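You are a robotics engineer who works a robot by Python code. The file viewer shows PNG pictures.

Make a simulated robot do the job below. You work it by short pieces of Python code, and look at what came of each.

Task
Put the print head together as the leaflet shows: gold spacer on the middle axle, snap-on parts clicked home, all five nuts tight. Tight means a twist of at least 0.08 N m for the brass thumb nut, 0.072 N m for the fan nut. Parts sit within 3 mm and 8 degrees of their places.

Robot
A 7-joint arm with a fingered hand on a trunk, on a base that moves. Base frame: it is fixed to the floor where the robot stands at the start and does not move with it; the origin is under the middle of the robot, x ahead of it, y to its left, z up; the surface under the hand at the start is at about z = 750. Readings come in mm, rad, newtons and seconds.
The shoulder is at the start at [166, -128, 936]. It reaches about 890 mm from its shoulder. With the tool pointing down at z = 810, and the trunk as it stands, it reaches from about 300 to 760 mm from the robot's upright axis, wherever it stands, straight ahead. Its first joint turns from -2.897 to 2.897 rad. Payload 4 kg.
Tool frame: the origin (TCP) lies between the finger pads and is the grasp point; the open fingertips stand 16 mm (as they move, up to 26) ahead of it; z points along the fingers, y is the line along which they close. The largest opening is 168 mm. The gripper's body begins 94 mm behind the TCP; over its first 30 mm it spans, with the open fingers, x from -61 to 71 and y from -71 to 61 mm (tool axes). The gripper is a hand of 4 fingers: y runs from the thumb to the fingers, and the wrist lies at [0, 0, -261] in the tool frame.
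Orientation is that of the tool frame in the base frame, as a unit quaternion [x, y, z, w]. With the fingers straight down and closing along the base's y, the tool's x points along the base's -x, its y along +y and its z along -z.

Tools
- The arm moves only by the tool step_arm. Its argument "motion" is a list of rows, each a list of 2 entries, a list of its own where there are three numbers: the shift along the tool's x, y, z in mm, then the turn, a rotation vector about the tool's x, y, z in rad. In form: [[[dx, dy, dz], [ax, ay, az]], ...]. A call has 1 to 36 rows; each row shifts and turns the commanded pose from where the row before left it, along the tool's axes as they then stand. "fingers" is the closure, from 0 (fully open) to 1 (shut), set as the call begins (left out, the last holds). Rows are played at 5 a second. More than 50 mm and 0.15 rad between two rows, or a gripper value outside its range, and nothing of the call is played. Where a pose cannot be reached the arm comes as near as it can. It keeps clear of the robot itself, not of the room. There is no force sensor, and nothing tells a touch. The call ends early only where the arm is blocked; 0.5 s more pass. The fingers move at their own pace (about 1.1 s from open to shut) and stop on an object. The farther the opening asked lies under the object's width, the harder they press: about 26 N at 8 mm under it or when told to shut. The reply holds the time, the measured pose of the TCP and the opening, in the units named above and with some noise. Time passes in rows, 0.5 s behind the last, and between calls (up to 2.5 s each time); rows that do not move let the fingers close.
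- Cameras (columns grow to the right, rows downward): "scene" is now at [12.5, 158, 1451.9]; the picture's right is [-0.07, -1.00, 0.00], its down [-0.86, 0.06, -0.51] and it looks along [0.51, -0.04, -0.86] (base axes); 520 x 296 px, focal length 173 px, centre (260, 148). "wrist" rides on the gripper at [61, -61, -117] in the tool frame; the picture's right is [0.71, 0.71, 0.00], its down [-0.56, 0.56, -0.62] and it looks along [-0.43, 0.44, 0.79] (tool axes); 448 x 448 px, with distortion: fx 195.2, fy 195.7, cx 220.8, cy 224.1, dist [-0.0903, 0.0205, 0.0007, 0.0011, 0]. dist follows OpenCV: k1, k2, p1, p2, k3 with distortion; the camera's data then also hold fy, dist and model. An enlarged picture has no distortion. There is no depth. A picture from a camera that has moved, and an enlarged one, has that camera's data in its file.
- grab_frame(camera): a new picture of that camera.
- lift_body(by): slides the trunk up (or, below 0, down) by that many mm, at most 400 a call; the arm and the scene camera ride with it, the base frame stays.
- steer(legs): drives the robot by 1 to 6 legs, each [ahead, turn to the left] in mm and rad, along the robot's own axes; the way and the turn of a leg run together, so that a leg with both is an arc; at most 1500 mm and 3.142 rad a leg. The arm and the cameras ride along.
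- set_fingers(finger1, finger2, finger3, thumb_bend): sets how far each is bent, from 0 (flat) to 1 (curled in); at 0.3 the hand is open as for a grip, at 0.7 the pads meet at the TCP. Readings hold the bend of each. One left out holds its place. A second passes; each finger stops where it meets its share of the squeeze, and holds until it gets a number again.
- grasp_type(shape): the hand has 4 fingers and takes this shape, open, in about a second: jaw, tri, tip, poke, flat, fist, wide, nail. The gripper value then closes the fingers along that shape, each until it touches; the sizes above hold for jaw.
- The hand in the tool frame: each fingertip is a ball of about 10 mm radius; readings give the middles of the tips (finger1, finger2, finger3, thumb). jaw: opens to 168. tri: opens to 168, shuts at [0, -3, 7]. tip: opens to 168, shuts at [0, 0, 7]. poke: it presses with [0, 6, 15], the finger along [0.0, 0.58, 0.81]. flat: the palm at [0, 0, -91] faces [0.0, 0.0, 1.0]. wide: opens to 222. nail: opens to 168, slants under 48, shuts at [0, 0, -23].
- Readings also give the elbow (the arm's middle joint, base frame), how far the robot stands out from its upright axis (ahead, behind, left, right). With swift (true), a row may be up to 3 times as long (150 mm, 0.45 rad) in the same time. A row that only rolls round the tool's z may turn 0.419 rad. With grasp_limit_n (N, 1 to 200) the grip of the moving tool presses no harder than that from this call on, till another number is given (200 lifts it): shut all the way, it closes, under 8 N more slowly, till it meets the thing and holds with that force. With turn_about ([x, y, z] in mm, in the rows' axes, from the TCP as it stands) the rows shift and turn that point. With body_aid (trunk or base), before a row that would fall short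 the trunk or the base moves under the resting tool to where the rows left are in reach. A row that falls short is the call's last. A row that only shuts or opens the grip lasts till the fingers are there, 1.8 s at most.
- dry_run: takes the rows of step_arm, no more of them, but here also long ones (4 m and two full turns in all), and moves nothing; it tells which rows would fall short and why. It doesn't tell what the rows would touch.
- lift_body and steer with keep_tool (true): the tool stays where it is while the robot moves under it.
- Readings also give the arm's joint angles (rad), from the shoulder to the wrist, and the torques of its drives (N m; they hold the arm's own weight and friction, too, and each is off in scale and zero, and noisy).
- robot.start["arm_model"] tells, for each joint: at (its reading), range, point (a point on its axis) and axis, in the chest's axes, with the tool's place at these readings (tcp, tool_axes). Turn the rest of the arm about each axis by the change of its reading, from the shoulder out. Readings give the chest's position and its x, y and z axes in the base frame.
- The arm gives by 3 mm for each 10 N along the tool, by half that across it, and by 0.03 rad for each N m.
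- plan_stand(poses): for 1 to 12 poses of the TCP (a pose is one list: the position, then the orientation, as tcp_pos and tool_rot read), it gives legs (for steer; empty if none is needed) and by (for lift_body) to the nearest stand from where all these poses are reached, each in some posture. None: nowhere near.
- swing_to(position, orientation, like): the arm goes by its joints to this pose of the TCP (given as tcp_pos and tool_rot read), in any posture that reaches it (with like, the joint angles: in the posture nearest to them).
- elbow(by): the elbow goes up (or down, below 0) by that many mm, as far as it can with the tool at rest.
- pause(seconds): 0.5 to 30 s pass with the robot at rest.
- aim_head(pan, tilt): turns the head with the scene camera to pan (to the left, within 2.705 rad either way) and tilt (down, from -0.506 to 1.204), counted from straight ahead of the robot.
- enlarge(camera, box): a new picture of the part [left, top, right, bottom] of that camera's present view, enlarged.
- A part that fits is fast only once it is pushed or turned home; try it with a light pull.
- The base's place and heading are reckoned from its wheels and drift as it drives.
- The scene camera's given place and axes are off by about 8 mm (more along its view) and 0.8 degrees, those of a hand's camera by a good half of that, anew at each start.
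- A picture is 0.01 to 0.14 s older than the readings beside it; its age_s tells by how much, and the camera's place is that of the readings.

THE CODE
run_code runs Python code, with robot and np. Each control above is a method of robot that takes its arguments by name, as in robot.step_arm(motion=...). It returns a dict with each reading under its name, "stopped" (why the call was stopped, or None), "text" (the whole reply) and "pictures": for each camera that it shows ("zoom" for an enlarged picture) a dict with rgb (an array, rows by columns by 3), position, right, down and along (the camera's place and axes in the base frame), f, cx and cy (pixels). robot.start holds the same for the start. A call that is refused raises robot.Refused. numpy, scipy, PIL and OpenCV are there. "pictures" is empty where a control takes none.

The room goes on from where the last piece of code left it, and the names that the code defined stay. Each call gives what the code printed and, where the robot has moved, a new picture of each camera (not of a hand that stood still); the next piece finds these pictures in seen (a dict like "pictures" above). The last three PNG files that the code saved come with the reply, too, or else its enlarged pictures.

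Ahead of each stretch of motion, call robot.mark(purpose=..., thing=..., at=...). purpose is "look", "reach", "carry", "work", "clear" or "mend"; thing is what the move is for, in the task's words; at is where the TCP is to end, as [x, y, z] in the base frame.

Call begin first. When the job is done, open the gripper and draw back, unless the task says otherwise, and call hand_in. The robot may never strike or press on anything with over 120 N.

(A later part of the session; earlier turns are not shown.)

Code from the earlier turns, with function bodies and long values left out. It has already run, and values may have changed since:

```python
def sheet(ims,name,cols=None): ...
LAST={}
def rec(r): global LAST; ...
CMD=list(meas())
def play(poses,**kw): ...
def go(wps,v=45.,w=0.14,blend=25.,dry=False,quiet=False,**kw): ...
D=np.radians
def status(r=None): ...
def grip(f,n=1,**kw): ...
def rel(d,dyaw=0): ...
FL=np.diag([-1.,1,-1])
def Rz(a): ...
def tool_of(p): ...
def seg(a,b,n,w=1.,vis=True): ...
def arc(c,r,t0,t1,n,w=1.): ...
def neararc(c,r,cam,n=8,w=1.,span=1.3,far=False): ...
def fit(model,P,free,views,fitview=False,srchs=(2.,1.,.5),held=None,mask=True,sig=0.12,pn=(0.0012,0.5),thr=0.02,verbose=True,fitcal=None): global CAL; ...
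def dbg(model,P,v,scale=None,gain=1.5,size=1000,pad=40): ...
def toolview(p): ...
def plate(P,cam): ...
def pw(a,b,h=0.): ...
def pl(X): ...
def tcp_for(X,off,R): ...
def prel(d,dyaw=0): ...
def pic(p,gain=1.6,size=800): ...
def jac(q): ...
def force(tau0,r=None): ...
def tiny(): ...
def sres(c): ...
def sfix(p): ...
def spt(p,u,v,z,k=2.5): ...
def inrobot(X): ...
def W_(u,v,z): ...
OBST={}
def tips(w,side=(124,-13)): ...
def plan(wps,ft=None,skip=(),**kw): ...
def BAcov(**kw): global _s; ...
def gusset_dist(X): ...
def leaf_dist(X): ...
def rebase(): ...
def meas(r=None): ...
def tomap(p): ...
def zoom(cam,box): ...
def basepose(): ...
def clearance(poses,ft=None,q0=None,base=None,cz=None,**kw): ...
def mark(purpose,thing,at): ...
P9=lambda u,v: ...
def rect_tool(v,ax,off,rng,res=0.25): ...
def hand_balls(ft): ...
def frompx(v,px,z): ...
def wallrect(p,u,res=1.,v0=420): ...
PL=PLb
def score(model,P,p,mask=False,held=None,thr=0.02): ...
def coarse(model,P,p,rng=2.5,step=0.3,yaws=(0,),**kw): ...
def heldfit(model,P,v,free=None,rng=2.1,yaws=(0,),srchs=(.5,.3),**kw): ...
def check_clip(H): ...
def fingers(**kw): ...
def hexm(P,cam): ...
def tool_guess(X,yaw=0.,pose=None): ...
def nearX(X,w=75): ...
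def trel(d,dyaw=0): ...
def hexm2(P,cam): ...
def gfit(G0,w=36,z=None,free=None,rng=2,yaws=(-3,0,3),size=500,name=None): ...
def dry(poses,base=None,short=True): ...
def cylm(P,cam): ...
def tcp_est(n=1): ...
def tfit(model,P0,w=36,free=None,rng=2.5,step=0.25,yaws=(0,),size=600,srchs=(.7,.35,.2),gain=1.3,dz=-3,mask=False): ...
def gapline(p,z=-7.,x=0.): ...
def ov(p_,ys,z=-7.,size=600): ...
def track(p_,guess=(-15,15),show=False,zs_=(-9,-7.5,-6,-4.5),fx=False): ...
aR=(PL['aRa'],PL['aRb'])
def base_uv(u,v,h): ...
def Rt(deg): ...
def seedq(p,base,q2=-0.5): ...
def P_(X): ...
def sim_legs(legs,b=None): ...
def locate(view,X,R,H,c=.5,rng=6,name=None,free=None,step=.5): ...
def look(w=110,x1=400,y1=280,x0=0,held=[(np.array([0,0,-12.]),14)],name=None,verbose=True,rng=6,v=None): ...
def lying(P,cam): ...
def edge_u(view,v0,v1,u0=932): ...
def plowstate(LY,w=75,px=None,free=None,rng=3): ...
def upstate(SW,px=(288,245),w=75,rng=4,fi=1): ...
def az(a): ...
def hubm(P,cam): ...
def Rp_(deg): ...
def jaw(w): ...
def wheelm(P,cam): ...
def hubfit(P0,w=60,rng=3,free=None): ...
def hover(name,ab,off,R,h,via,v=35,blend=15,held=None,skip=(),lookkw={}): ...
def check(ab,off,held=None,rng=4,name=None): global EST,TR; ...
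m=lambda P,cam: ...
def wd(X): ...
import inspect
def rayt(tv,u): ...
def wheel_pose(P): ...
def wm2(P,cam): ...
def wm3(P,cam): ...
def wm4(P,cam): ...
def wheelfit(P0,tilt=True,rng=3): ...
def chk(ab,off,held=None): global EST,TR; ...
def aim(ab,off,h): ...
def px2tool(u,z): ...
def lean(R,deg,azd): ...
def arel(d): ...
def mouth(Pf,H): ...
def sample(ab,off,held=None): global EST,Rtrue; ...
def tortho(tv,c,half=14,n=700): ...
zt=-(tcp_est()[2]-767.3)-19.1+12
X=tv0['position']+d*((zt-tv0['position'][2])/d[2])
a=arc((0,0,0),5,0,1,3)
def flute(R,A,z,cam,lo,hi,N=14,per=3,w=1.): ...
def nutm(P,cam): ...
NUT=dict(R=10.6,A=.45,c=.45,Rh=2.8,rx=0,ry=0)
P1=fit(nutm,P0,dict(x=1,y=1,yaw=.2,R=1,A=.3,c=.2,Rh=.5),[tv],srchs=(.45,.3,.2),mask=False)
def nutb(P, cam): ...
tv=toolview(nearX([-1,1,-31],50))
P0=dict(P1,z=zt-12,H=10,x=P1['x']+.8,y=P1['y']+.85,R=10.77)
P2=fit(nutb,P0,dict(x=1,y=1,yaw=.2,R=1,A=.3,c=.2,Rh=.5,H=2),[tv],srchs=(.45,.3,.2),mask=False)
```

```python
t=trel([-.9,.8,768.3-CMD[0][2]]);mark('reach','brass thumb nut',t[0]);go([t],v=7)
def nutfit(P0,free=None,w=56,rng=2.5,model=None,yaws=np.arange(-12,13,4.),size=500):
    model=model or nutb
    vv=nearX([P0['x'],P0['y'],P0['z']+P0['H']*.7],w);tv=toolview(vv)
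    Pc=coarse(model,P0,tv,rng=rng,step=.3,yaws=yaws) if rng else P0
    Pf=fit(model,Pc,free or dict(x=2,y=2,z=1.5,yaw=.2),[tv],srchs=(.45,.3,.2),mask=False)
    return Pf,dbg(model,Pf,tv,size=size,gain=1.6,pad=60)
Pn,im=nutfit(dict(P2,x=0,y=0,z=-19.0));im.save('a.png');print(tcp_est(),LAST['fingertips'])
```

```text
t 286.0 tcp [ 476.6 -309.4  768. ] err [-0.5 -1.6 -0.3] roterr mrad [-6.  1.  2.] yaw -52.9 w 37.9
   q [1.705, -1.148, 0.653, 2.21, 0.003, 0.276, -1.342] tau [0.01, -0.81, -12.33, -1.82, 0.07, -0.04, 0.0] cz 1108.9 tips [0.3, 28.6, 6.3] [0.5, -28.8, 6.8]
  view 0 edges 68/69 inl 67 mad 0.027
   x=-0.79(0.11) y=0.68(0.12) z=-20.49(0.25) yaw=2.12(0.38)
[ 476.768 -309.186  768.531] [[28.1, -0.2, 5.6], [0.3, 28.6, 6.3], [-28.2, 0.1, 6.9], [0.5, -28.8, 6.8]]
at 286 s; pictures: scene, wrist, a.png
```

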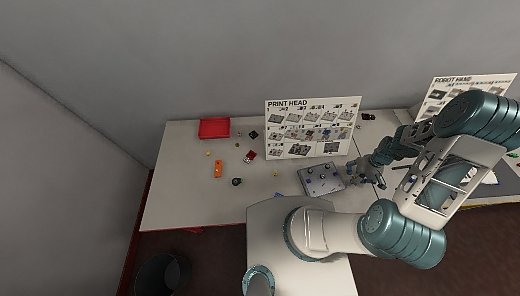

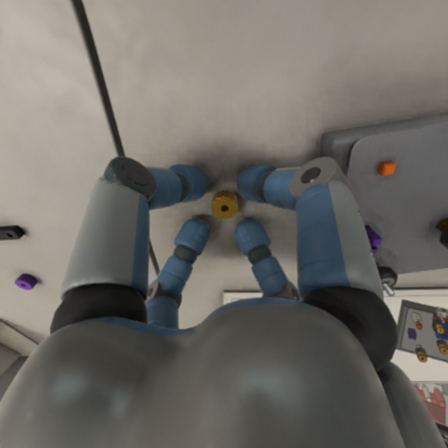

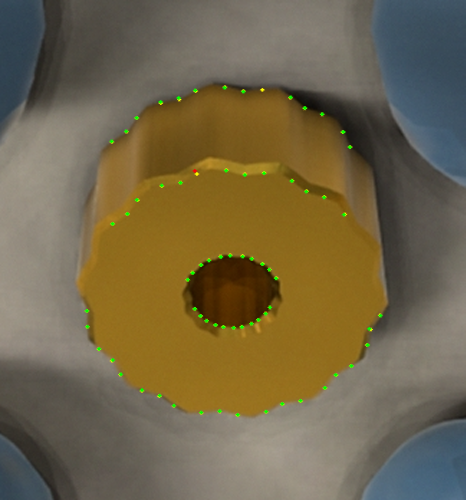

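```python
go([trel([-.5,.4,-1.1])],v=3)
Pn0,im=nutfit(dict(Pn,x=-.3,y=.3,z=-19.3),yaws=(0,));print(tcp_est())
grip(1.0,5,grasp_limit_n=3);print(LAST['fingertips'])
t=rel(np.array([0,0,10]));mark('carry','brass thumb nut',t[0]);go([t],v=4);print(LAST['fingertips'])
def nuth(P,cam):
    R,A,c,Rh,H=P['R'],P['A'],P['c'],P['Rh'],P['H'];N=P.get('N',14)
    return [flute(R,A,H-c,cam,100,180,N),flute(R-c,A,H,cam,0,22,N),flute(Rh,A*.3,H-c,cam,105,180,N,per=2),flute(Rh+c,A*.3,H,cam,0,70,N,per=2),flute(R,A,c,cam,0,14,N)]
Pn,im=nutfit(dict(Pn0,x=0,y=1),model=nuth,rng=3,size=700);im.save('a.png')
```

```text
t 286.6 tcp [ 477.  -309.   767.8] err [-0.1 -1.8  0.6] roterr mrad [-4. -0.  2.] yaw -52.9 w 38.4
   q [1.705, -1.148, 0.656, 2.21, 0.002, 0.272, -1.344] tau [-0.17, -0.46, -11.24, -1.64, 0.22, -0.07, 0.02] cz 1109.0 tips [0.5, 28.8, 5.9] [0.5, -28.8, 6.8]
  view 0 edges 68/69 inl 66 mad 0.027
   x=-0.23(0.12) y=0.80(0.12) z=-19.84(0.26) yaw=2.29(0.39)
[ 477.048 -308.835  768.044]
t 288.1 tcp [ 476.7 -309.2  767.5] err [-0.4 -2.   0.3] roterr mrad [-6.  1.  2.] yaw -52.9 w 17.1
   q [1.705, -1.148, 0.656, 2.211, 0.005, 0.271, -1.342] tau [-0.01, -0.39, -11.48, -1.98, -0.18, -0.02, -0.06] cz 1108.9 tips [0.0, 19.4, 6.2] [0.4, -15.5, 5.5]
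[[19.5, 0.1, 5.5], [0.0, 19.4, 6.2], [-15.6, -0.6, 5.8], [0.4, -15.5, 5.5]]
t 289.4 tcp [ 477.1 -309.1  777.4] err [-0.  -1.9  0.2] roterr mrad [-4.  2.  2.] yaw -52.9 w 17.0
   q [1.705, -1.148, 0.62, 2.222, 0.003, 0.297, -1.344] tau [0.45, -0.21, -11.88, -2.58, -0.03, 0.0, -0.07] cz 1108.9 tips [0.0, 19.4, 6.2] [0.4, -15.5, 5.5]
[[19.5, 0.1, 5.5], [0.0, 19.4, 6.2], [-15.6, -0.6, 5.8], [0.4, -15.5, 5.5]]
  view 0 edges 40/48 inl 39 mad 0.025
   x=-0.06(0.21) y=2.21(0.23) z=-19.55(0.46) yaw=5.19(0.71)
at 289 s; pictures: scene, wrist, a.png
```

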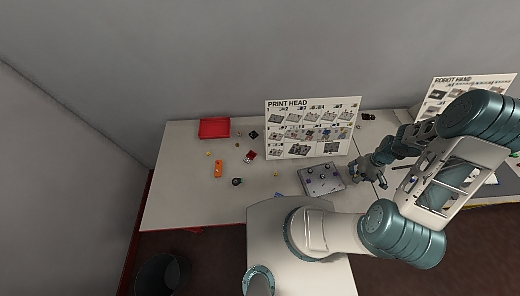

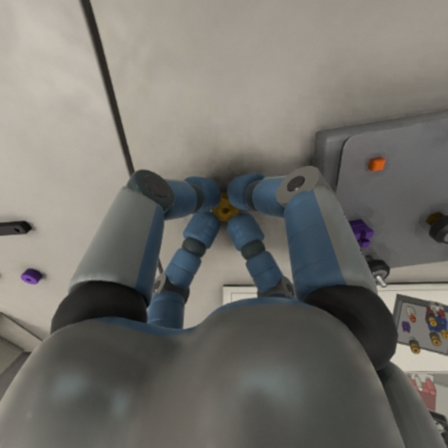

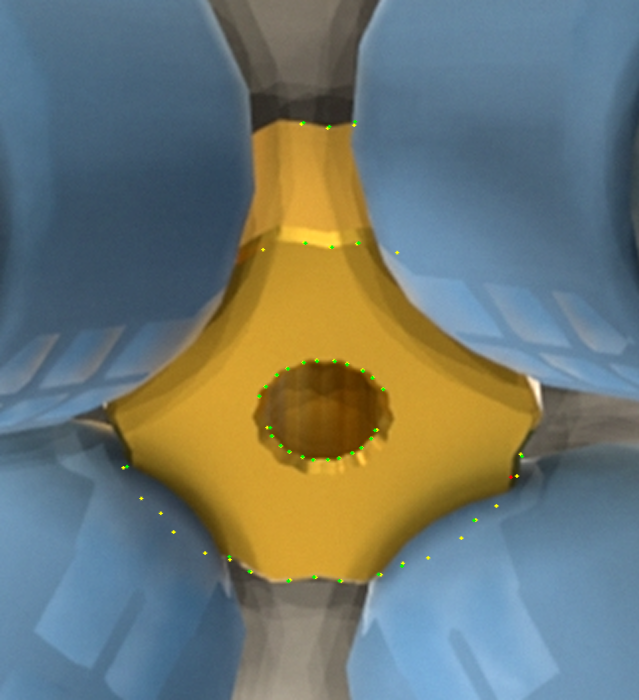

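```python
OBST.pop('brass2',None)
off=np.array([Pn['x'],Pn['y'],Pn['z']]);R=Rt(-35)
EST=np.array([-1.0,2.4,0.1])
pg=tcp_for(pw(*aR,34),off,R)-EST
wps=[(np.r_[CMD[0][:2]*.9+pg[:2]*.1,822],Rt(-43)),(np.r_[CMD[0][:2]*.4+pg[:2]*.6,pg[2]+10],Rt(-37)),(pg+[0,0,10],R),(pg,R)]
w_,q_=plan(wps,ft=LAST['fingertips'],blend=12)
mark('carry','brass thumb nut',pg);go(wps,v=28,blend=12)
Pn1,im=nutfit(Pn,model=nuth,rng=0,size=600,free=dict(x=2,y=2,z=1.5,yaw=.2,rx=.04,ry=.04));im.save('a.png')
v,d=check(aR,off)
```

```text
clear {'ik': (-0.0, 16), 'arm-leaf': (184.5, 16), 'hand-leaf': (79.1, 16), 'wall': (330.2, 16), 'table': (13.5, 0), 'aR': (8.8, 16)} q [ 1.51 -1.41  0.38  2.37 -0.    0.39 -1.06]
t 291.7 tcp [ 543.8 -184.4  826.8] err [ 1.2  0.3 -0.6] roterr mrad [ 2. -1.  1.] yaw -42.9 w 16.9
   q [1.497, -1.398, 0.372, 2.377, 0.0, 0.394, -1.058] tau [-0.12, -0.86, -10.1, -2.2, 0.09, -0.07, 0.0] cz 1106.7 tips [0.0, 19.4, 6.2] [0.4, -15.5, 5.5]
  view 0 edges 43/50 inl 40 mad 0.024
   x=-0.27(0.25) y=2.28(0.30) z=-19.47(0.47) yaw=5.69(0.65) rx=0.33(0.72) ry=1.16(0.61)
  view 0 edges 142/194 inl 132 mad 0.044 d [ 1.8 -0.6  2.3] [ 2.28 -0.83 -0.8 ] sd [0.2  0.16 0.16]
  tool in plate [ 38.64 -46.35  53.15] tilt mrad [-2.1  2.3] yaw -46.34 true-read [-2.   2.2  0.3] true-CMD [-0.8  2.6 -0.3]
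part rel target [ 0.17  0.2  33.6 ]
at 292 s; pictures: scene, wrist, a.png
```

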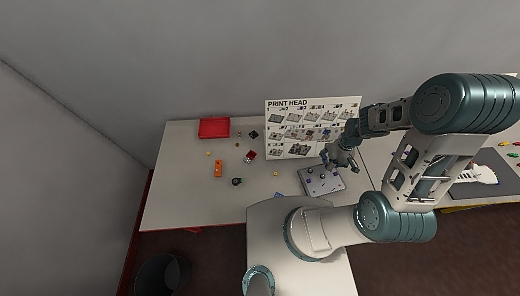

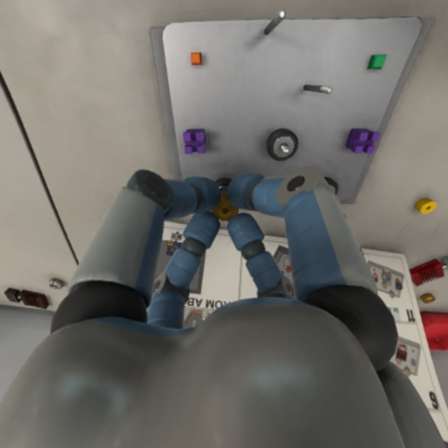

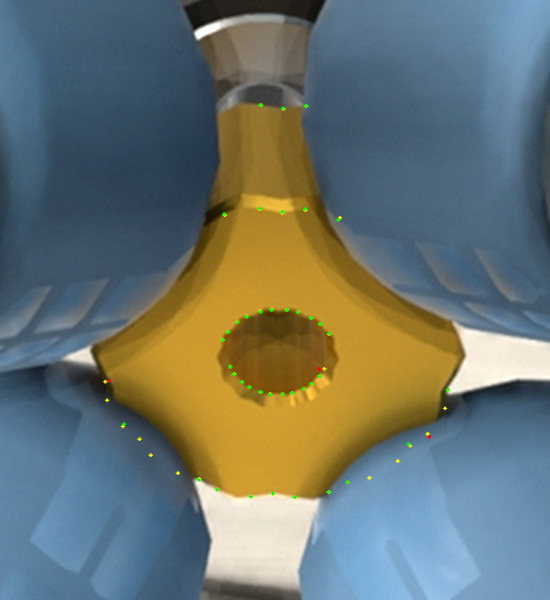

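```python
ES=[np.array([-1.0,2.4,0.1]),np.array([-1.0,2.4,0.1]),tool_of(v)[0]-CMD[0]];EST=np.mean(ES,0);Rtrue=tool_of(v)[1]
off=np.array([-.2,2.25,-19.5]);tau0=np.array(LAST['joint torques'])
status(play([aim(aR,off,h) for h in [32.6,31.6,30.8,30.2,29.6,29.0,28.4,28]]))
FREE=dict(x=2,y=2,z=2,yaw=.2,rx=.06,ry=.06)
Pn1,im=nutfit(Pn,model=nuth,rng=1.5,yaws=(0,),size=600,free=FREE);im.save('a.png')
v,d=sample(aR,off);print(force(tau0))
```

```text
t 293.5 tcp [ 542.1 -185.4  822.6] err [-0.5 -0.4  1.2] roterr mrad [ 2. -1.  1.] yaw -42.9 w 16.9
   q [1.497, -1.395, 0.393, 2.375, 0.0, 0.372, -1.061] tau [0.44, -0.46, -9.84, -2.32, 0.15, 0.07, -0.05] cz 1106.7 tips [0.0, 19.4, 6.2] [0.4, -15.5, 5.5]
  view 0 edges 41/50 inl 38 mad 0.034
   x=-0.19(0.28) y=2.64(0.37) z=-19.55(0.55) yaw=5.64(0.69) rx=1.61(0.88) ry=1.01(0.65)
rel [-0.25 -0.64 27.7 ] true-CMD [-1.2  1.8 -0.3]
mean [-0.99  2.29 -0.11] 4
[-0.495 -0.203  0.402]
at 294 s; pictures: scene, wrist, a.png
```

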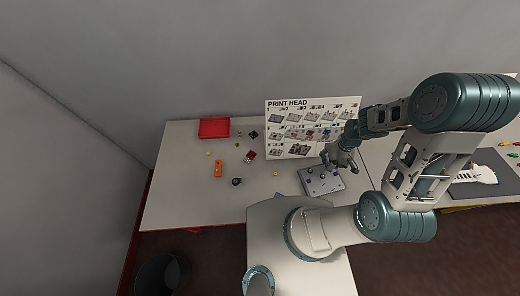

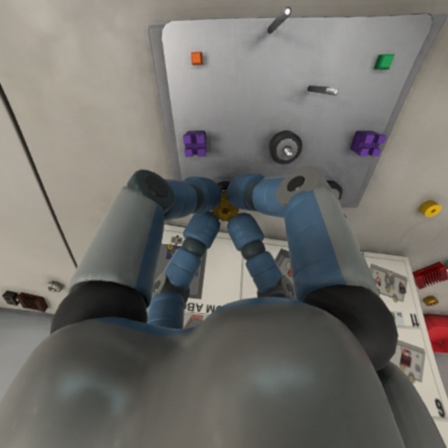

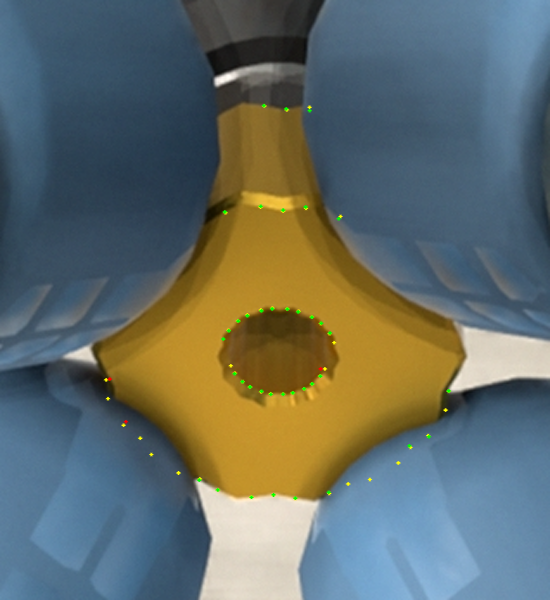

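```python
def nutstate(P0,ab,rng=1.5,save=True):
    P,im=nutfit(P0,model=nuth,rng=rng,yaws=np.arange(-12,13,3.),size=500,free=FREE)
    if save: im.save('a.png')
    o=np.array([P['x'],P['y'],P['z']]);v,d=chk(ab,o);return P,v,d
status(play([aim(aR,off,h) for h in [27.2,26.4,25.8,25.3]]))
E0=EST.copy();Pn1,v,d=nutstate(Pn,aR);EST=E0;print(force(tau0))
```

```text
t 294.5 tcp [ 543.  -183.6  817.5] err [ 0.3  1.2 -1.3] roterr mrad [ 2. -1.  1.] yaw -42.9 w 16.6
   q [1.496, -1.393, 0.407, 2.375, 0.0, 0.36, -1.061] tau [0.11, -0.48, -9.67, -2.38, 0.32, 0.13, -0.01] cz 1106.7 tips [0.0, 19.4, 6.2] [0.4, -15.5, 5.5]
  view 0 edges 40/50 inl 39 mad 0.029
   x=-0.34(0.28) y=2.56(0.36) z=-19.37(0.54) yaw=6.60(0.69) rx=1.50(0.88) ry=2.02(0.64)
rel [ 0.03  0.05 24.49] true-CMD [-1.1  2.  -1.1]
[-0.678 -0.592  0.245]
at 295 s; pictures: scene, wrist, a.png
```

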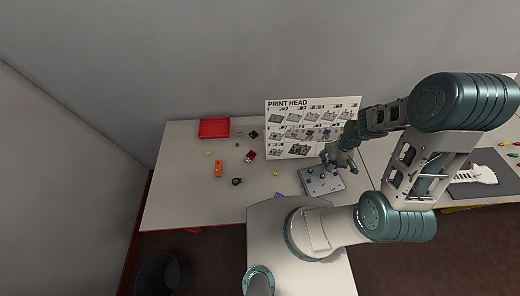

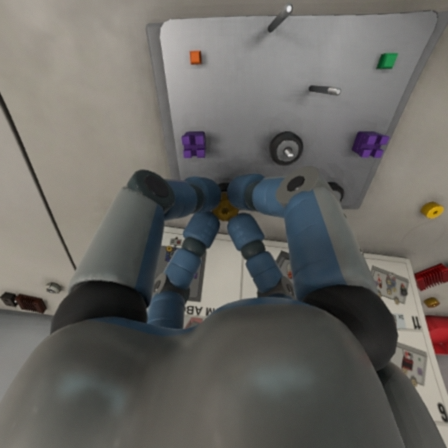

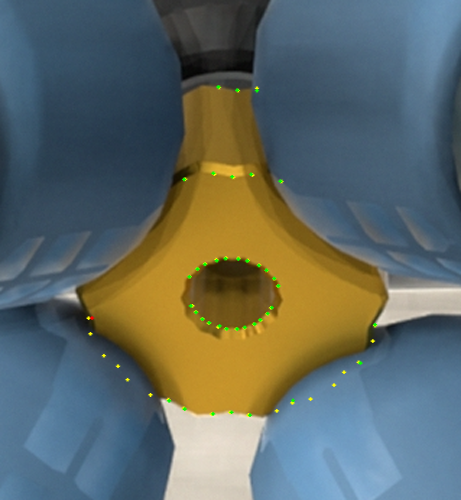

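```python
status(play([aim(aR,off,h) for h in [24.4,23.5,22.8,22.3]]))
E0=EST.copy();Pn1,v,d=nutstate(Pn,aR);EST=E0;print(force(tau0))
```

```text
t 295.6 tcp [ 544.2 -186.7  817.1] err [ 1.5 -1.9  1.3] roterr mrad [ 1. -3.  1.] yaw -42.9 w 16.2
   q [1.496, -1.393, 0.412, 2.377, -0.002, 0.349, -1.061] tau [1.11, 0.18, -9.12, -1.03, 0.66, 0.49, -0.04] cz 1106.7 tips [0.5, 19.4, 5.9] [0.1, -15.0, 6.1]
  view 0 edges 39/50 inl 37 mad 0.031
   x=0.02(0.27) y=2.70(0.36) z=-19.34(0.54) yaw=6.74(0.67) rx=0.01(0.87) ry=1.00(0.64)
rel [ 0.43 -0.03 22.67] true-CMD [-1.1  2.1  0.1]
[-2.54  -1.354 -1.062]
at 296 s; pictures: scene, wrist, a.png
```

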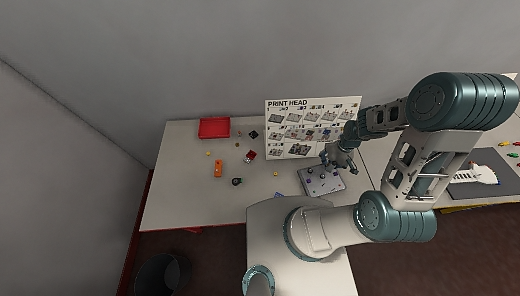

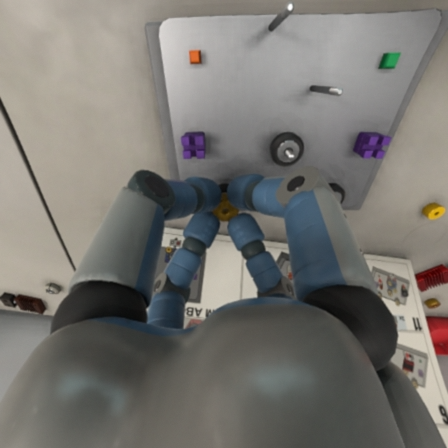

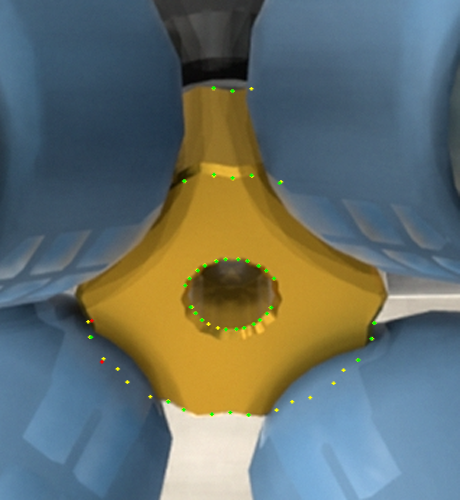

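```python
EST=EST+[-0.3,-0.2,0]
status(play([aim(aR,off,h) for h in [21.5,20.9]]))
E0=EST.copy();Pn1,v,d=nutstate(Pn,aR);EST=E0;print(force(tau0),LAST['fingertips'])
```

```text
t 296.2 tcp [ 543.9 -184.2  815.1] err [0.9 0.4 0.7] roterr mrad [-2. -6. -2.] yaw -43.1 w 15.6
   q [1.494, -1.393, 0.415, 2.377, 0.0, 0.346, -1.059] tau [0.17, -0.63, -7.61, -0.77, 0.26, 0.39, -0.01] cz 1106.7 tips [1.0, 18.5, 5.5] [-0.3, -15.9, 6.9]
  view 0 edges 38/50 inl 38 mad 0.024
   x=-0.07(0.26) y=2.16(0.31) z=-18.62(0.48) yaw=6.08(0.66) rx=-0.86(0.87) ry=0.44(0.66)
rel [ 0.22 -0.23 22.96] true-CMD [-1.1  2.1  1.1]
[-1.646 -0.135 -6.682] [[19.5, 0.1, 5.5], [1.0, 18.5, 5.5], [-16.1, -0.1, 6.5], [-0.3, -15.9, 6.9]]
at 296 s; pictures: scene, wrist, a.png
```

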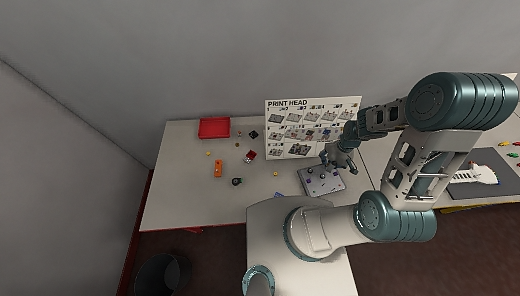

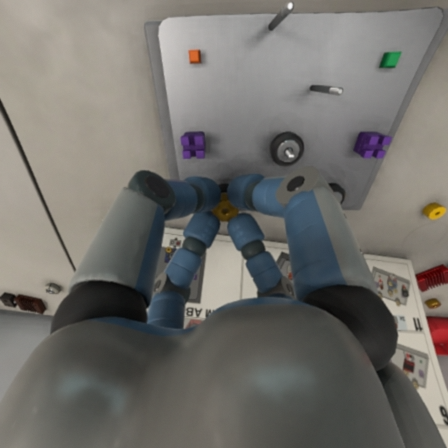

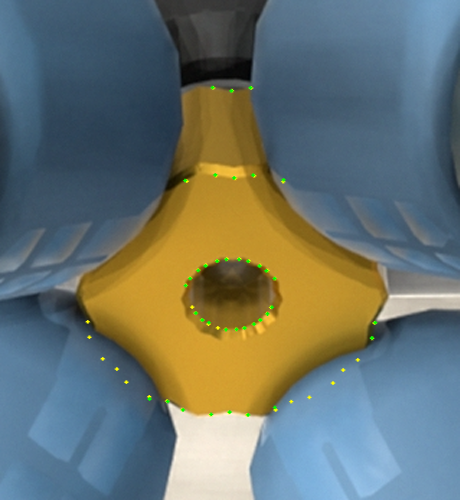

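```python
def spin(dyaw,dz=0.,c=None,step=0.3,**kw):
    """turn the hand about the vertical through the tool point c (flipped tool frame), sinking by dz"""
    c=np.zeros(3) if c is None else np.array([c[0],c[1],0.])
    p0,R0=CMD[0].copy(),CMD[1].copy();C=p0+R0@FL@c
    L=abs(D(dyaw));n=1
    while True:
        k=np.arange(n);prof=np.minimum(1,np.minimum(.5*(k+1),.35+.5*(n-1-k)))
        if prof.sum()*step>=L: break
        n+=1
    s=np.cumsum(prof)/prof.sum();poses=[]
    for x in s:
        Q=Rz(D(dyaw)*x);poses.append((C+Q@(p0-C)+[0,0,dz*x],Q@R0))
    return poses
ps=spin(-100,0.,c=[-.1,2.3],step=.3)
print(len(ps),dry(ps[::2]+spin(-215,-1,c=[-.1,2.3])[-1:]))
mark('work','brass thumb nut',ps[-1][0]);status(play(ps,swift=True))
Pn1,im=nutfit(Pn1,model=nuth,rng=1.5,yaws=np.arange(-12,13,3.),size=500,free=FREE);im.save('a.png');print(force(tau0))
```

```text
8 every row is in reach
t 298.2 tcp [ 543.  -182.2  814.6] err [-0.  -1.1  0.2] roterr mrad [-7.  2.  1.] yaw -142.9 w 15.3
   q [1.461, -1.374, 0.396, 2.402, 0.007, 0.346, 0.695] tau [-0.53, -0.58, -9.56, -2.07, -0.44, -0.02, 0.04] cz 1105.4 tips [1.0, 18.5, 5.5] [-0.3, -15.9, 6.9]
  view 0 edges 37/50 inl 36 mad 0.038
   x=-0.31(0.27) y=1.77(0.29) z=-18.32(0.48) yaw=9.15(0.70) rx=-0.09(0.84) ry=1.19(0.66)
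[ 0.226  1.519 -1.522]
at 298 s; pictures: scene, wrist, a.png
```

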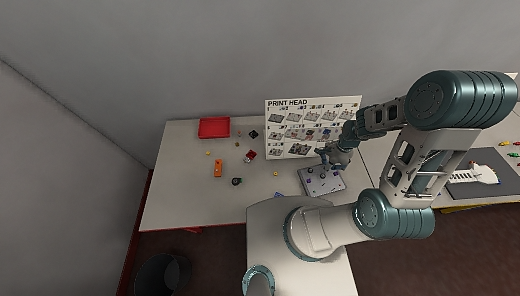

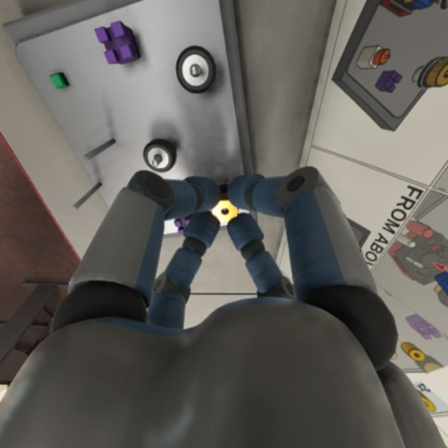

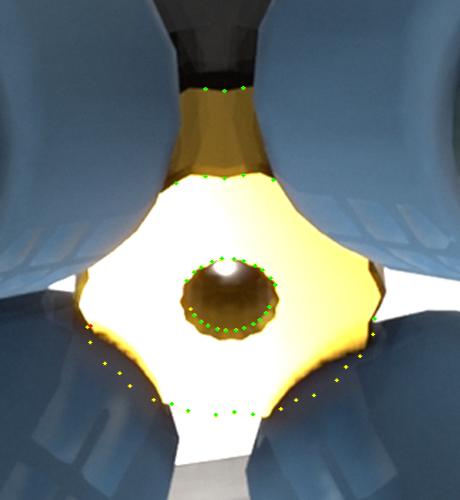

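```python
E0=EST.copy();v,d=chk(aR,[Pn1['x'],Pn1['y'],Pn1['z']]);EST=E0
print(pl(tool_of(v)[0]))
dbg(plate,PL,v,size=700).save('a.png')
```

```text
rel [ 0.09 -0.32 22.87] true-CMD [-1.1  1.3  0.7]
[ 38.938 -43.949  41.195]
at 298 s; pictures: a.png
```

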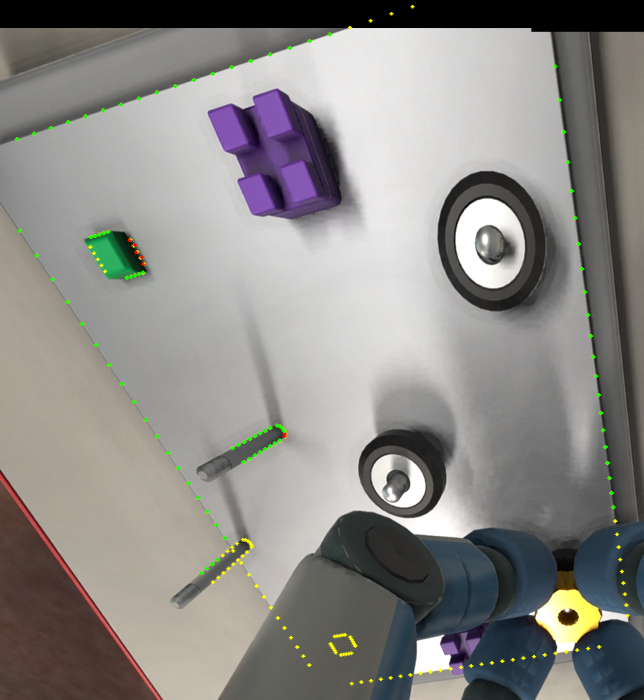

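```python
ps=spin(-115,-.8,c=[-.3,1.9],step=.3)
status(play(ps,swift=True))
Pn1,im=nutfit(Pn1,model=nuth,rng=1.5,yaws=np.arange(-12,13,3.),size=500,free=FREE);im.save('a.png');print(force(tau0),LAST['fingertips'])
```

```text
t 300.2 tcp [ 545.3 -180.9  815.1] err [-0.9  0.8  1.5] roterr mrad [ 1.  4. -3.] yaw 101.9 w 14.9
   q [1.491, -1.401, 0.431, 2.365, 0.0, 0.351, 2.707] tau [-0.04, -0.2, -9.16, -2.74, 0.69, -0.77, -0.04] cz 1107.1 tips [1.0, 18.5, 5.5] [-0.3, -15.9, 6.9]
  view 0 edges 37/50 inl 36 mad 0.034
   x=-0.02(0.29) y=1.76(0.30) z=-17.16(0.50) yaw=9.19(0.67) rx=-0.24(0.85) ry=0.73(0.66)
[ 2.15  -2.446 -6.367] [[17.5, 0.2, 6.1], [1.0, 18.5, 5.5], [-15.6, -0.5, 5.9], [-0.3, -15.9, 6.9]]
at 300 s; pictures: scene, wrist, a.png
```

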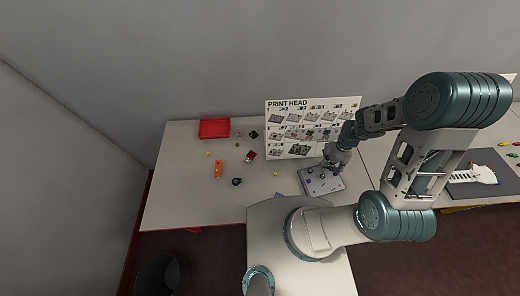

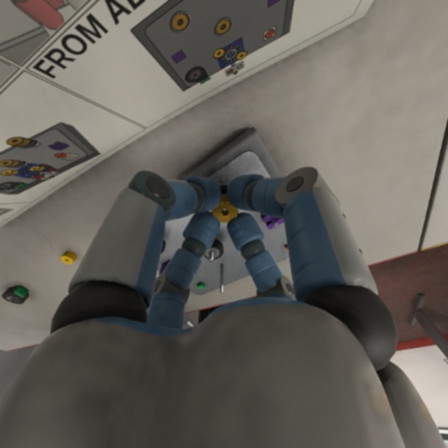

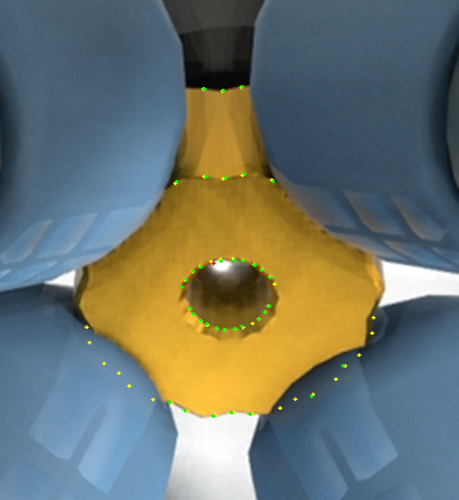

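```python
EST=np.array([-1.05,2.0,0.0])
def centred(ab,h,R): return pw(*ab,h)-EST,R
def spin_to(p1,dyaw,step=.42):
    ps=spin(dyaw,0,step=step);n=len(ps)
    return [(CMD[0]+(p1-CMD[0])*min(1,(i+1)/max(1,n-1)),R) for i,(p,R) in enumerate(ps)]
grip(1-32/168,1)
ps=spin_to(centred(aR,40.5,None)[0],205)
mark('work','brass thumb nut',ps[-1][0]);status(play(ps,swift=True))
Pn1,im=nutfit(dict(Pn1,x=0,y=0,z=-18,rx=0,ry=0),rng=2.,yaws=np.arange(-12,13,3.),size=600,free=dict(x=2,y=2,z=2,yaw=.2));im.save('a.png')
E0=EST.copy();v,d=chk(aR,[Pn1['x'],Pn1['y'],Pn1['z']]);EST=E0
```

```text
t 301.4 tcp [ 547.9 -183.   814. ] err [ 1.7 -1.3  0.4] roterr mrad [1. 2. 2.] yaw 102.2 w 31.7
   q [1.491, -1.4, 0.435, 2.363, 0.002, 0.346, 2.702] tau [-0.01, -0.7, -10.49, -2.32, -0.06, -0.15, -0.08] cz 1107.0 tips [0.4, 25.9, 6.8] [-0.3, -26.0, 7.0]
t 303.8 tcp [ 544.8 -182.   812. ] err [ 0.7  0.7 -2.4] roterr mrad [-7. -1.  2.] yaw -52.8 w 31.7
   q [1.58, -1.499, 0.457, 2.314, 0.005, 0.37, -0.869] tau [-0.19, -0.71, -10.89, -2.35, -0.01, -0.1, 0.0] cz 1107.0 tips [0.4, 25.9, 6.8] [-0.3, -26.0, 7.0]
  view 0 edges 67/70 inl 65 mad 0.060
   x=0.76(0.13) y=-0.02(0.13) z=-17.28(0.27) yaw=10.04(0.42)
rel [ 0.48 -0.25 22.54] true-CMD [-1.   2.5 -0.7]
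at 304 s; pictures: scene, wrist, a.png
```

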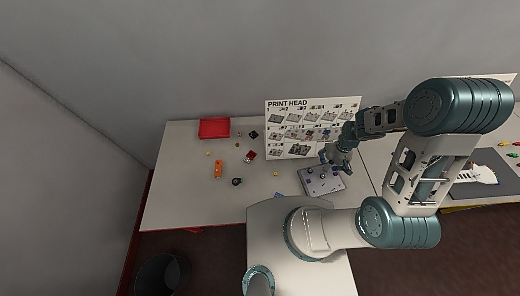

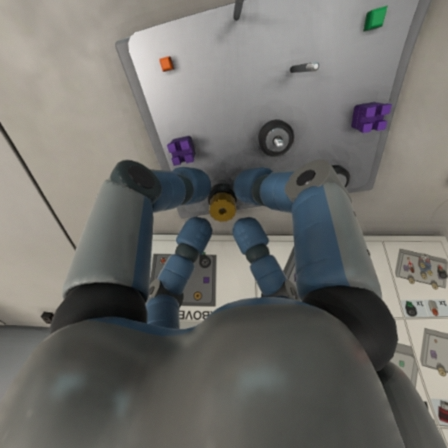

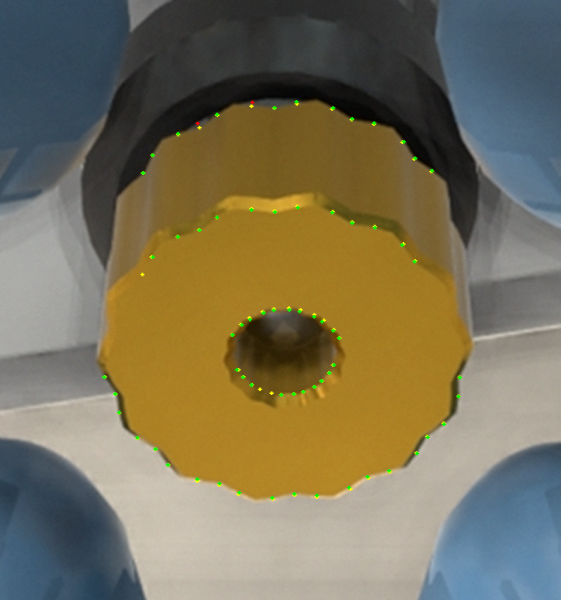

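```python
def nut_h(ab,P0,v=None,size=500,h0=None):
    """height of the nut's underside, with its axis held on the axle (plate fit)"""
    global EST
    E0=EST.copy()
    if v is None: v,_=chk(ab,[0,0,-17]);
    EST=E0;t,R=tool_of(v);Q=(R@FL).T
    tv=toolview(nearX([P0['x'],P0['y'],P0['z']+7],56))
    Pf=fit(nutb,P0,dict(x=2,y=2,z=2,yaw=.2),[tv],srchs=(.45,.3,.2),mask=False,verbose=False)
    X=np.array([Pf['x'],Pf['y'],Pf['z']+P0['H']*.75]);c=pl(t+R@FL@tv['position']);x=pl(t+R@FL@X);d=x-c
    s=(np.array(ab)-c[:2])@d[:2]/(d[:2]@d[:2]);y=c+s*d
    print('nut underside h %.2f (by size %.2f), side %.2f'%(y[2]-P0['H']*.75,x[2]-P0['H']*.75,np.linalg.norm(y[:2]-ab)))
    return y[2]-P0['H']*.75
nut_h(aR,Pn1,v)
for k in range(2): nut_h(aR,Pn1)
pic(nearX([0,0,-10],40),1.6,700).save('a.png')
```

```text
nut underside h 23.34 (by size 22.70), side 0.08
rel [ 0.07  0.39 22.81] true-CMD [-1.   2.5 -0.7]
nut underside h 23.34 (by size 22.69), side 0.09
rel [ 0.07  0.39 22.81] true-CMD [-1.   2.5 -0.7]
nut underside h 23.34 (by size 22.71), side 0.10
at 304 s; pictures: a.png
```

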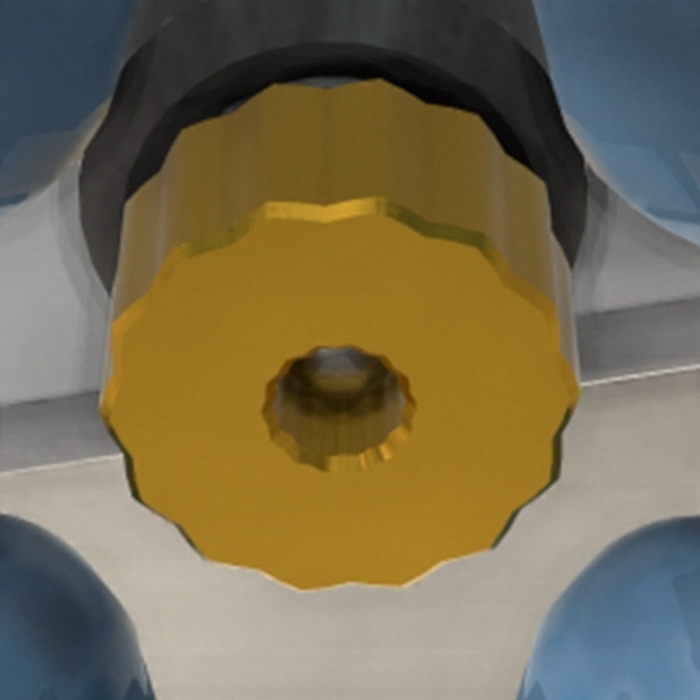

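```python
def q7(): return LAST['joint angles'][6]
def wind(ab,h,to=-2.78):
    dy=np.degrees(q7()-to);ps=spin_to(centred(ab,h,None)[0],dy);r=play(ps,swift=True);return r
def stroke(dz,to=2.78,step=.42,dyaw=None):
    dy=np.degrees(q7()-to) if dyaw is None else dyaw;r=play(spin(dy,dz,step=step),swift=True);return r
status(wind(aR,40.4))
grip(1.0,3,grasp_limit_n=4);print(LAST['fingertips'])
Pa,im=nutfit(dict(Pn1,x=0,y=0,z=-17.5),model=nuth,rng=1.5,yaws=np.arange(-12,13,3.),size=400,free=FREE)
status(stroke(-.6));print(force(tau0),LAST['fingertips'])
Pb,im2=nutfit(Pa,model=nuth,rng=1.5,yaws=np.arange(-12,13,3.),size=400,free=FREE)
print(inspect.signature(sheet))
im.save('a.png');im2.save('b.png')
```

```text
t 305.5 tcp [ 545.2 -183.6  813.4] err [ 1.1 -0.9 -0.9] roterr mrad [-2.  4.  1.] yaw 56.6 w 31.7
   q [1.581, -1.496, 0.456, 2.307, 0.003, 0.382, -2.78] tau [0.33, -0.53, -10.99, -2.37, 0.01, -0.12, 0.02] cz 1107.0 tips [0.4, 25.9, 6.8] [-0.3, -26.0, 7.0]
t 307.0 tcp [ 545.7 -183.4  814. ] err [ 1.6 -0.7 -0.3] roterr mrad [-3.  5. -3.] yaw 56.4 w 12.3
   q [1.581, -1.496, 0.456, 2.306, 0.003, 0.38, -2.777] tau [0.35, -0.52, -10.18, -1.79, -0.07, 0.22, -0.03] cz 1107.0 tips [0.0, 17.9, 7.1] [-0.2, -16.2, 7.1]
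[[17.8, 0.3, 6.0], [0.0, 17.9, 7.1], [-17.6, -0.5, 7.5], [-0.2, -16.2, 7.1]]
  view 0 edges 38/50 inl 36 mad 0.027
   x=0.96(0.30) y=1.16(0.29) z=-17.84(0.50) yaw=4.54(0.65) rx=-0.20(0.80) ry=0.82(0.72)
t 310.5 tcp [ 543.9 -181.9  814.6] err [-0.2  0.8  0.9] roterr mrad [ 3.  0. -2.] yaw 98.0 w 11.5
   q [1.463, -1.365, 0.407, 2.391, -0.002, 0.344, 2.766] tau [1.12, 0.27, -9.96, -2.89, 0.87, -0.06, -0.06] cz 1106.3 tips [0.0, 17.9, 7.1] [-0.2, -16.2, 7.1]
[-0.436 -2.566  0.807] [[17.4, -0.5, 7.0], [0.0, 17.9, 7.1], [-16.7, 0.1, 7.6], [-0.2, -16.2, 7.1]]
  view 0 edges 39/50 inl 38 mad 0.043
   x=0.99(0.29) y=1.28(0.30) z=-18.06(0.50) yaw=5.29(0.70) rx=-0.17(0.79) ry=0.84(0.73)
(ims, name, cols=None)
at 310 s; pictures: scene, wrist, a.png, b.png
```

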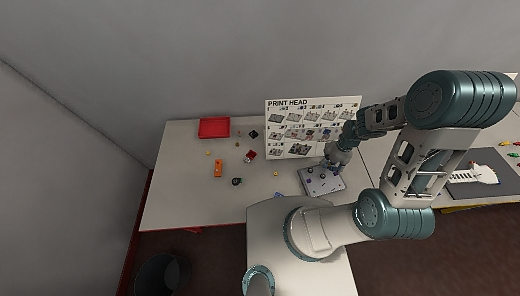

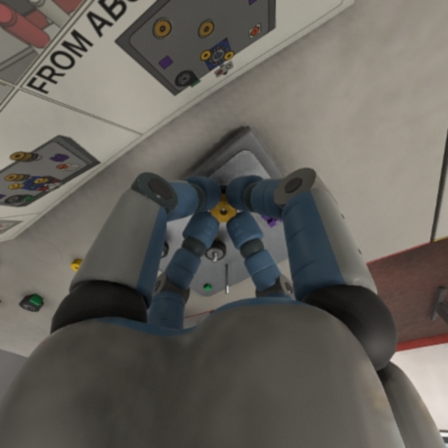

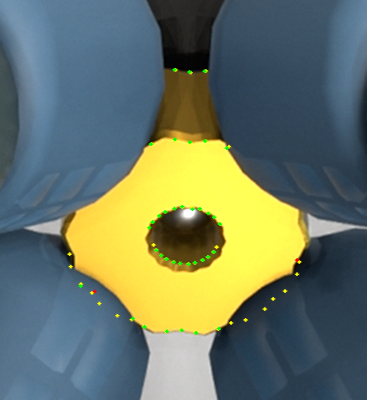

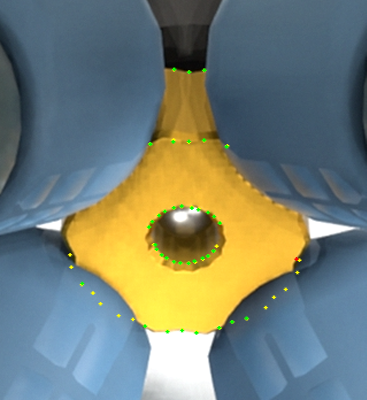

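```python
grip(1-32/168,1)
status(wind(aR,39.8,to=-0.88))
Pn1,im=nutfit(dict(Pn1,x=0,y=0,z=-17.5,rx=0,ry=0),rng=2.,yaws=np.arange(-12,13,3.),size=500,free=dict(x=2,y=2,z=2,yaw=.2));im.save('a.png')
nut_h(aR,Pn1)
```

```text
t 311.8 tcp [ 544.8 -183.2  813. ] err [ 0.7 -0.5 -0.7] roterr mrad [ 2. -1.  1.] yaw 98.2 w 32.1
   q [1.463, -1.363, 0.407, 2.391, -0.002, 0.344, 2.761] tau [-0.04, -0.36, -9.9, -2.46, -0.1, -0.1, -0.05] cz 1106.3 tips [0.0, 25.0, 5.9] [-0.5, -25.5, 7.0]
t 314.6 tcp [ 544.5 -183.5  813.2] err [ 0.4 -0.8 -0.5] roterr mrad [0. 4. 0.] yaw -53.2 w 31.1
   q [1.593, -1.506, 0.463, 2.295, 0.002, 0.386, -0.867] tau [-0.01, -0.82, -10.91, -2.38, 0.04, -0.04, -0.01] cz 1108.5 tips [0.0, 25.0, 5.9] [-0.5, -25.5, 7.0]
  view 0 edges 68/69 inl 68 mad 0.031
   x=-0.65(0.11) y=0.23(0.12) z=-18.28(0.25) yaw=1.25(0.39)
rel [ 0.47 -0.8  23.35] true-CMD [-0.5  1.2  0.6]
nut underside h 22.56 (by size 21.91), side 0.11
at 315 s; pictures: scene, wrist, a.png
```

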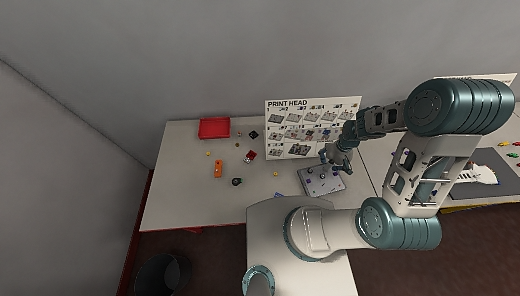

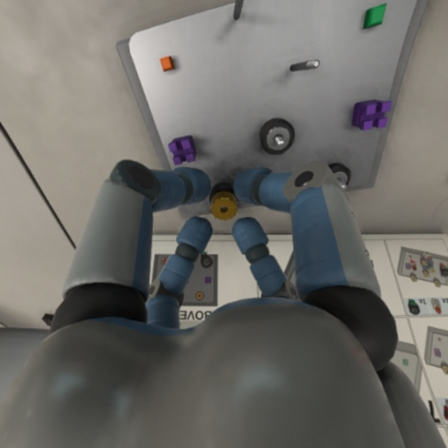

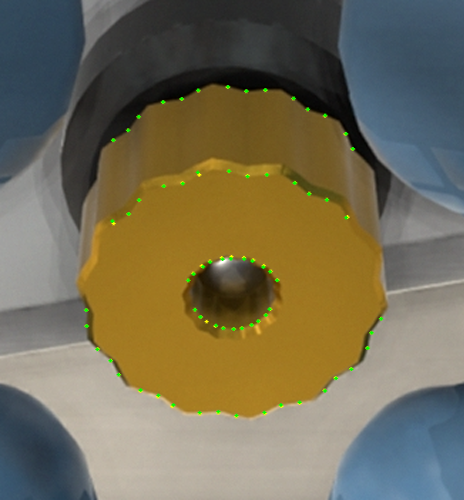

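```python
NUT=dict(P2,R=10.71,H=10.83,Rh=2.965,rx=0,ry=0)
def unwind(ab,h,to=-2.8,w=30):
    dy=np.degrees(q7()-to);ps=spin_to(centred(ab,h,None)[0],dy)
    ps=[(CMD[0].copy(),Rz(.01)@CMD[1])]+ps
    return play(ps,swift=True,fingers=1-w/168)
def shut(N,n=1): return play([(CMD[0].copy(),CMD[1].copy())]*n,fingers=1.0,grasp_limit_n=N)
def brief(s=''):
    r=LAST;print(s,'t',r['time_s'],'q7',q7(),'tau7',r['joint torques'][6],'F',force(tau0).round(1),'tips',np.round(r['fingertips'],0)[:,:2].ravel())
h=22.56
wind(aR,h+17.6,to=-2.8);brief('wound')
for k in range(3):
    if k: unwind(aR,h+17.6);brief('wound')
    shut(6);brief('shut');stroke(-.8,to=2.8);h-=.79;brief('stroke')
pic(nearX([0,0,-10],56),1.4,400).save('a.png')
```

```text
wound t 316.2 q7 -2.806 tau7 -0.03 F [0.2 0.4 2.6] tips [ 26.   0.   0.  25. -26.  -0.  -0. -26.]
shut t 317.3 q7 -2.801 tau7 -0.02 F [-0.2  0.9  2.1] tips [ 16.   1.   1.  18. -18.  -0.  -0. -16.]
stroke t 320.9 q7 2.794 tau7 0.02 F [-0.1 -0.8  0.9] tips [ 16.   1.   1.  18. -18.  -0.  -0. -16.]
wound t 324.5 q7 -2.805 tau7 -0.04 F [ 0.1 -0.1  2.9] tips [ 25.   0.  -0.  25. -24.  -0.   0. -25.]
shut t 325.8 q7 -2.798 tau7 -0.08 F [ 0.3 -0.   2.9] tips [ 16.  -1.  -0.  17. -18.   0.  -1. -16.]
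stroke t 329.2 q7 2.796 tau7 -0.05 F [ 0.4 -0.1  0.3] tips [ 16.  -0.   0.  16. -18.   0.   0. -16.]
wound t 332.8 q7 -2.794 tau7 0.0 F [0.1 0.4 2.6] tips [ 26.  -0.  -0.  25. -25.  -0.  -0. -25.]
shut t 334.1 q7 -2.791 tau7 -0.04 F [-0.4  0.3  2.2] tips [ 16.   0.  -0.  18. -18.  -0.  -0. -15.]
stroke t 337.5 q7 2.796 tau7 0.03 F [-0.3 -1.3  1.5] tips [ 15.  -1.  -0.  18. -18.  -0.  -0. -16.]
at 338 s; pictures: scene, wrist, a.png
```

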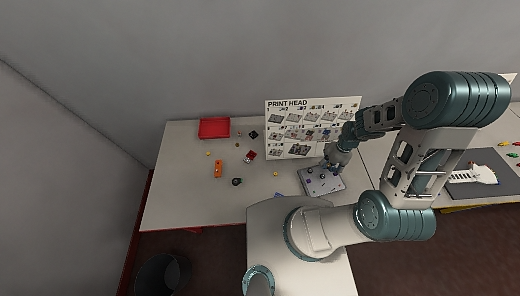

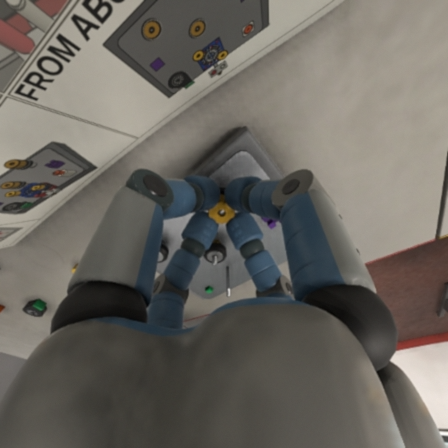

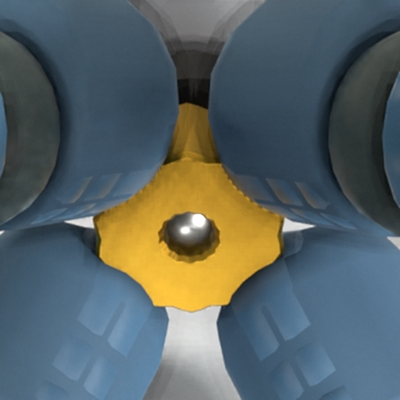

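```python
unwind(aR,h+17.6);brief('wound');shut(6);brief('shut')
def nutyaw(P0):
    P,im=nutfit(P0,model=nuth,rng=1.2,yaws=np.arange(-12,13,3.),size=330,free=dict(x=2,y=2,z=1.5,yaw=.2));return P,im
Pa,im=nutyaw(dict(NUT,x=0,y=0.5,z=-17.6,yaw=0));ims=[im]
for k in range(3):
    stroke(-.26,dyaw=-107);brief('part');Pa,im=nutyaw(Pa);ims.append(im)
    if LAST['joint torques'][6]>.09: break
sheet(ims,'a.png',4)
```

```text
wound t 341.1 q7 -2.805 tau7 -0.07 F [ 0.1 -0.1  0.9] tips [ 24.  -1.  -0.  25. -26.  -0.  -0. -25.]
shut t 343.0 q7 -2.8 tau7 -0.11 F [-0.7 -2.2  6.7] tips [ 18.  -0.  -1.  19. -18.  -0.  -0. -16.]
  view 0 edges 15/50 inl 15 mad 0.034
   x=1.05(0.30) y=0.89(0.31) z=-17.13(0.62) yaw=7.14(0.94)
part t 344.7 q7 -0.935 tau7 0.07 F [ 1.  -0.3  1.4] tips [ 18.   0.  -0.  18. -16.   0.  -0. -16.]
  view 0 edges 41/51 inl 39 mad 0.023
   x=-0.08(0.21) y=0.91(0.22) z=-16.65(0.44) yaw=12.39(0.68)
part t 346.5 q7 0.929 tau7 0.11 F [ 2.4 -2.3 -0.3] tips [ 20.   0.  -0.  18. -16.   1.   0. -17.]
  view 0 edges 40/49 inl 40 mad 0.041
   x=-0.28(0.23) y=-0.12(0.23) z=-16.42(0.48) yaw=15.72(0.72)
at 346 s; pictures: scene, wrist, a.png
```

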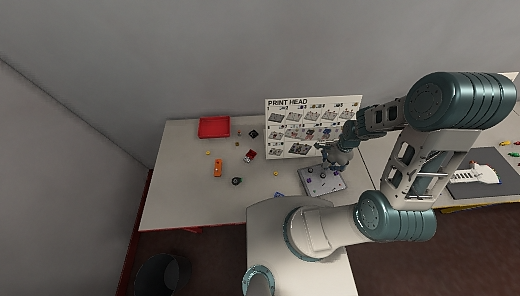

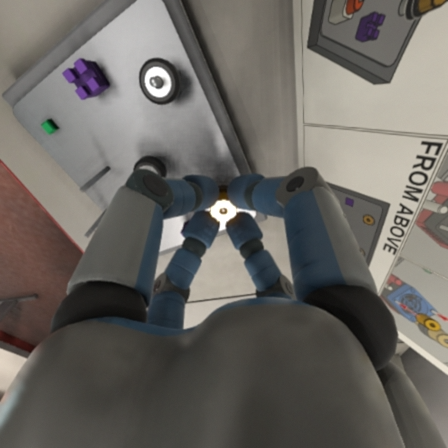

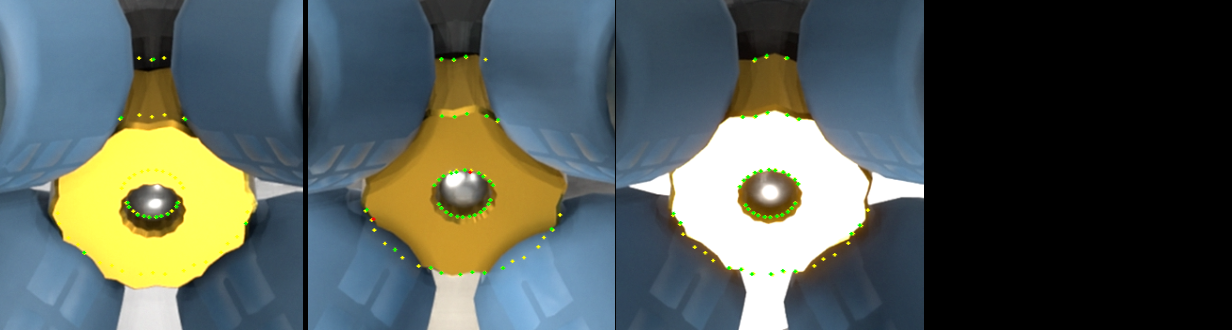

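```python
shut(9);brief('shut9');Pa,im=nutyaw(Pa);ims=[im]
stroke(0,dyaw=-38.5,step=.2);brief('tight');Pb,im=nutyaw(Pa);ims.append(im)
T=[]
for k in range(2):
    r=rec(robot.pause(seconds=.5));T.append(r['joint torques'][6])
print(T,LAST['fingertips'])
sheet(ims,'a.png',2)
```

```text
shut9 t 347.2 q7 0.927 tau7 0.16 F [ 2.9 -2.4  0.3] tips [ 20.   0.   0.  17. -16.   1.   0. -17.]
  view 0 edges 41/50 inl 41 mad 0.046
   x=-0.32(0.22) y=0.13(0.23) z=-16.55(0.47) yaw=16.87(0.72)
tight t 348.8 q7 1.602 tau7 0.26 F [ 0.2 -2.9  0.7] tips [ 17.  -0.   0.  17. -18.  -0.   1. -17.]
  view 0 edges 25/49 inl 20 mad 0.083
   x=1.42(0.29) y=1.92(0.28) z=-17.48(0.57) yaw=11.16(0.95)
[0.3, 0.31] [[16.3, -0.6, 6.2], [0.3, 16.8, 6.0], [-18.0, -0.5, 6.6], [0.8, -17.1, 5.8]]
at 350 s; pictures: scene, wrist, a.png
```

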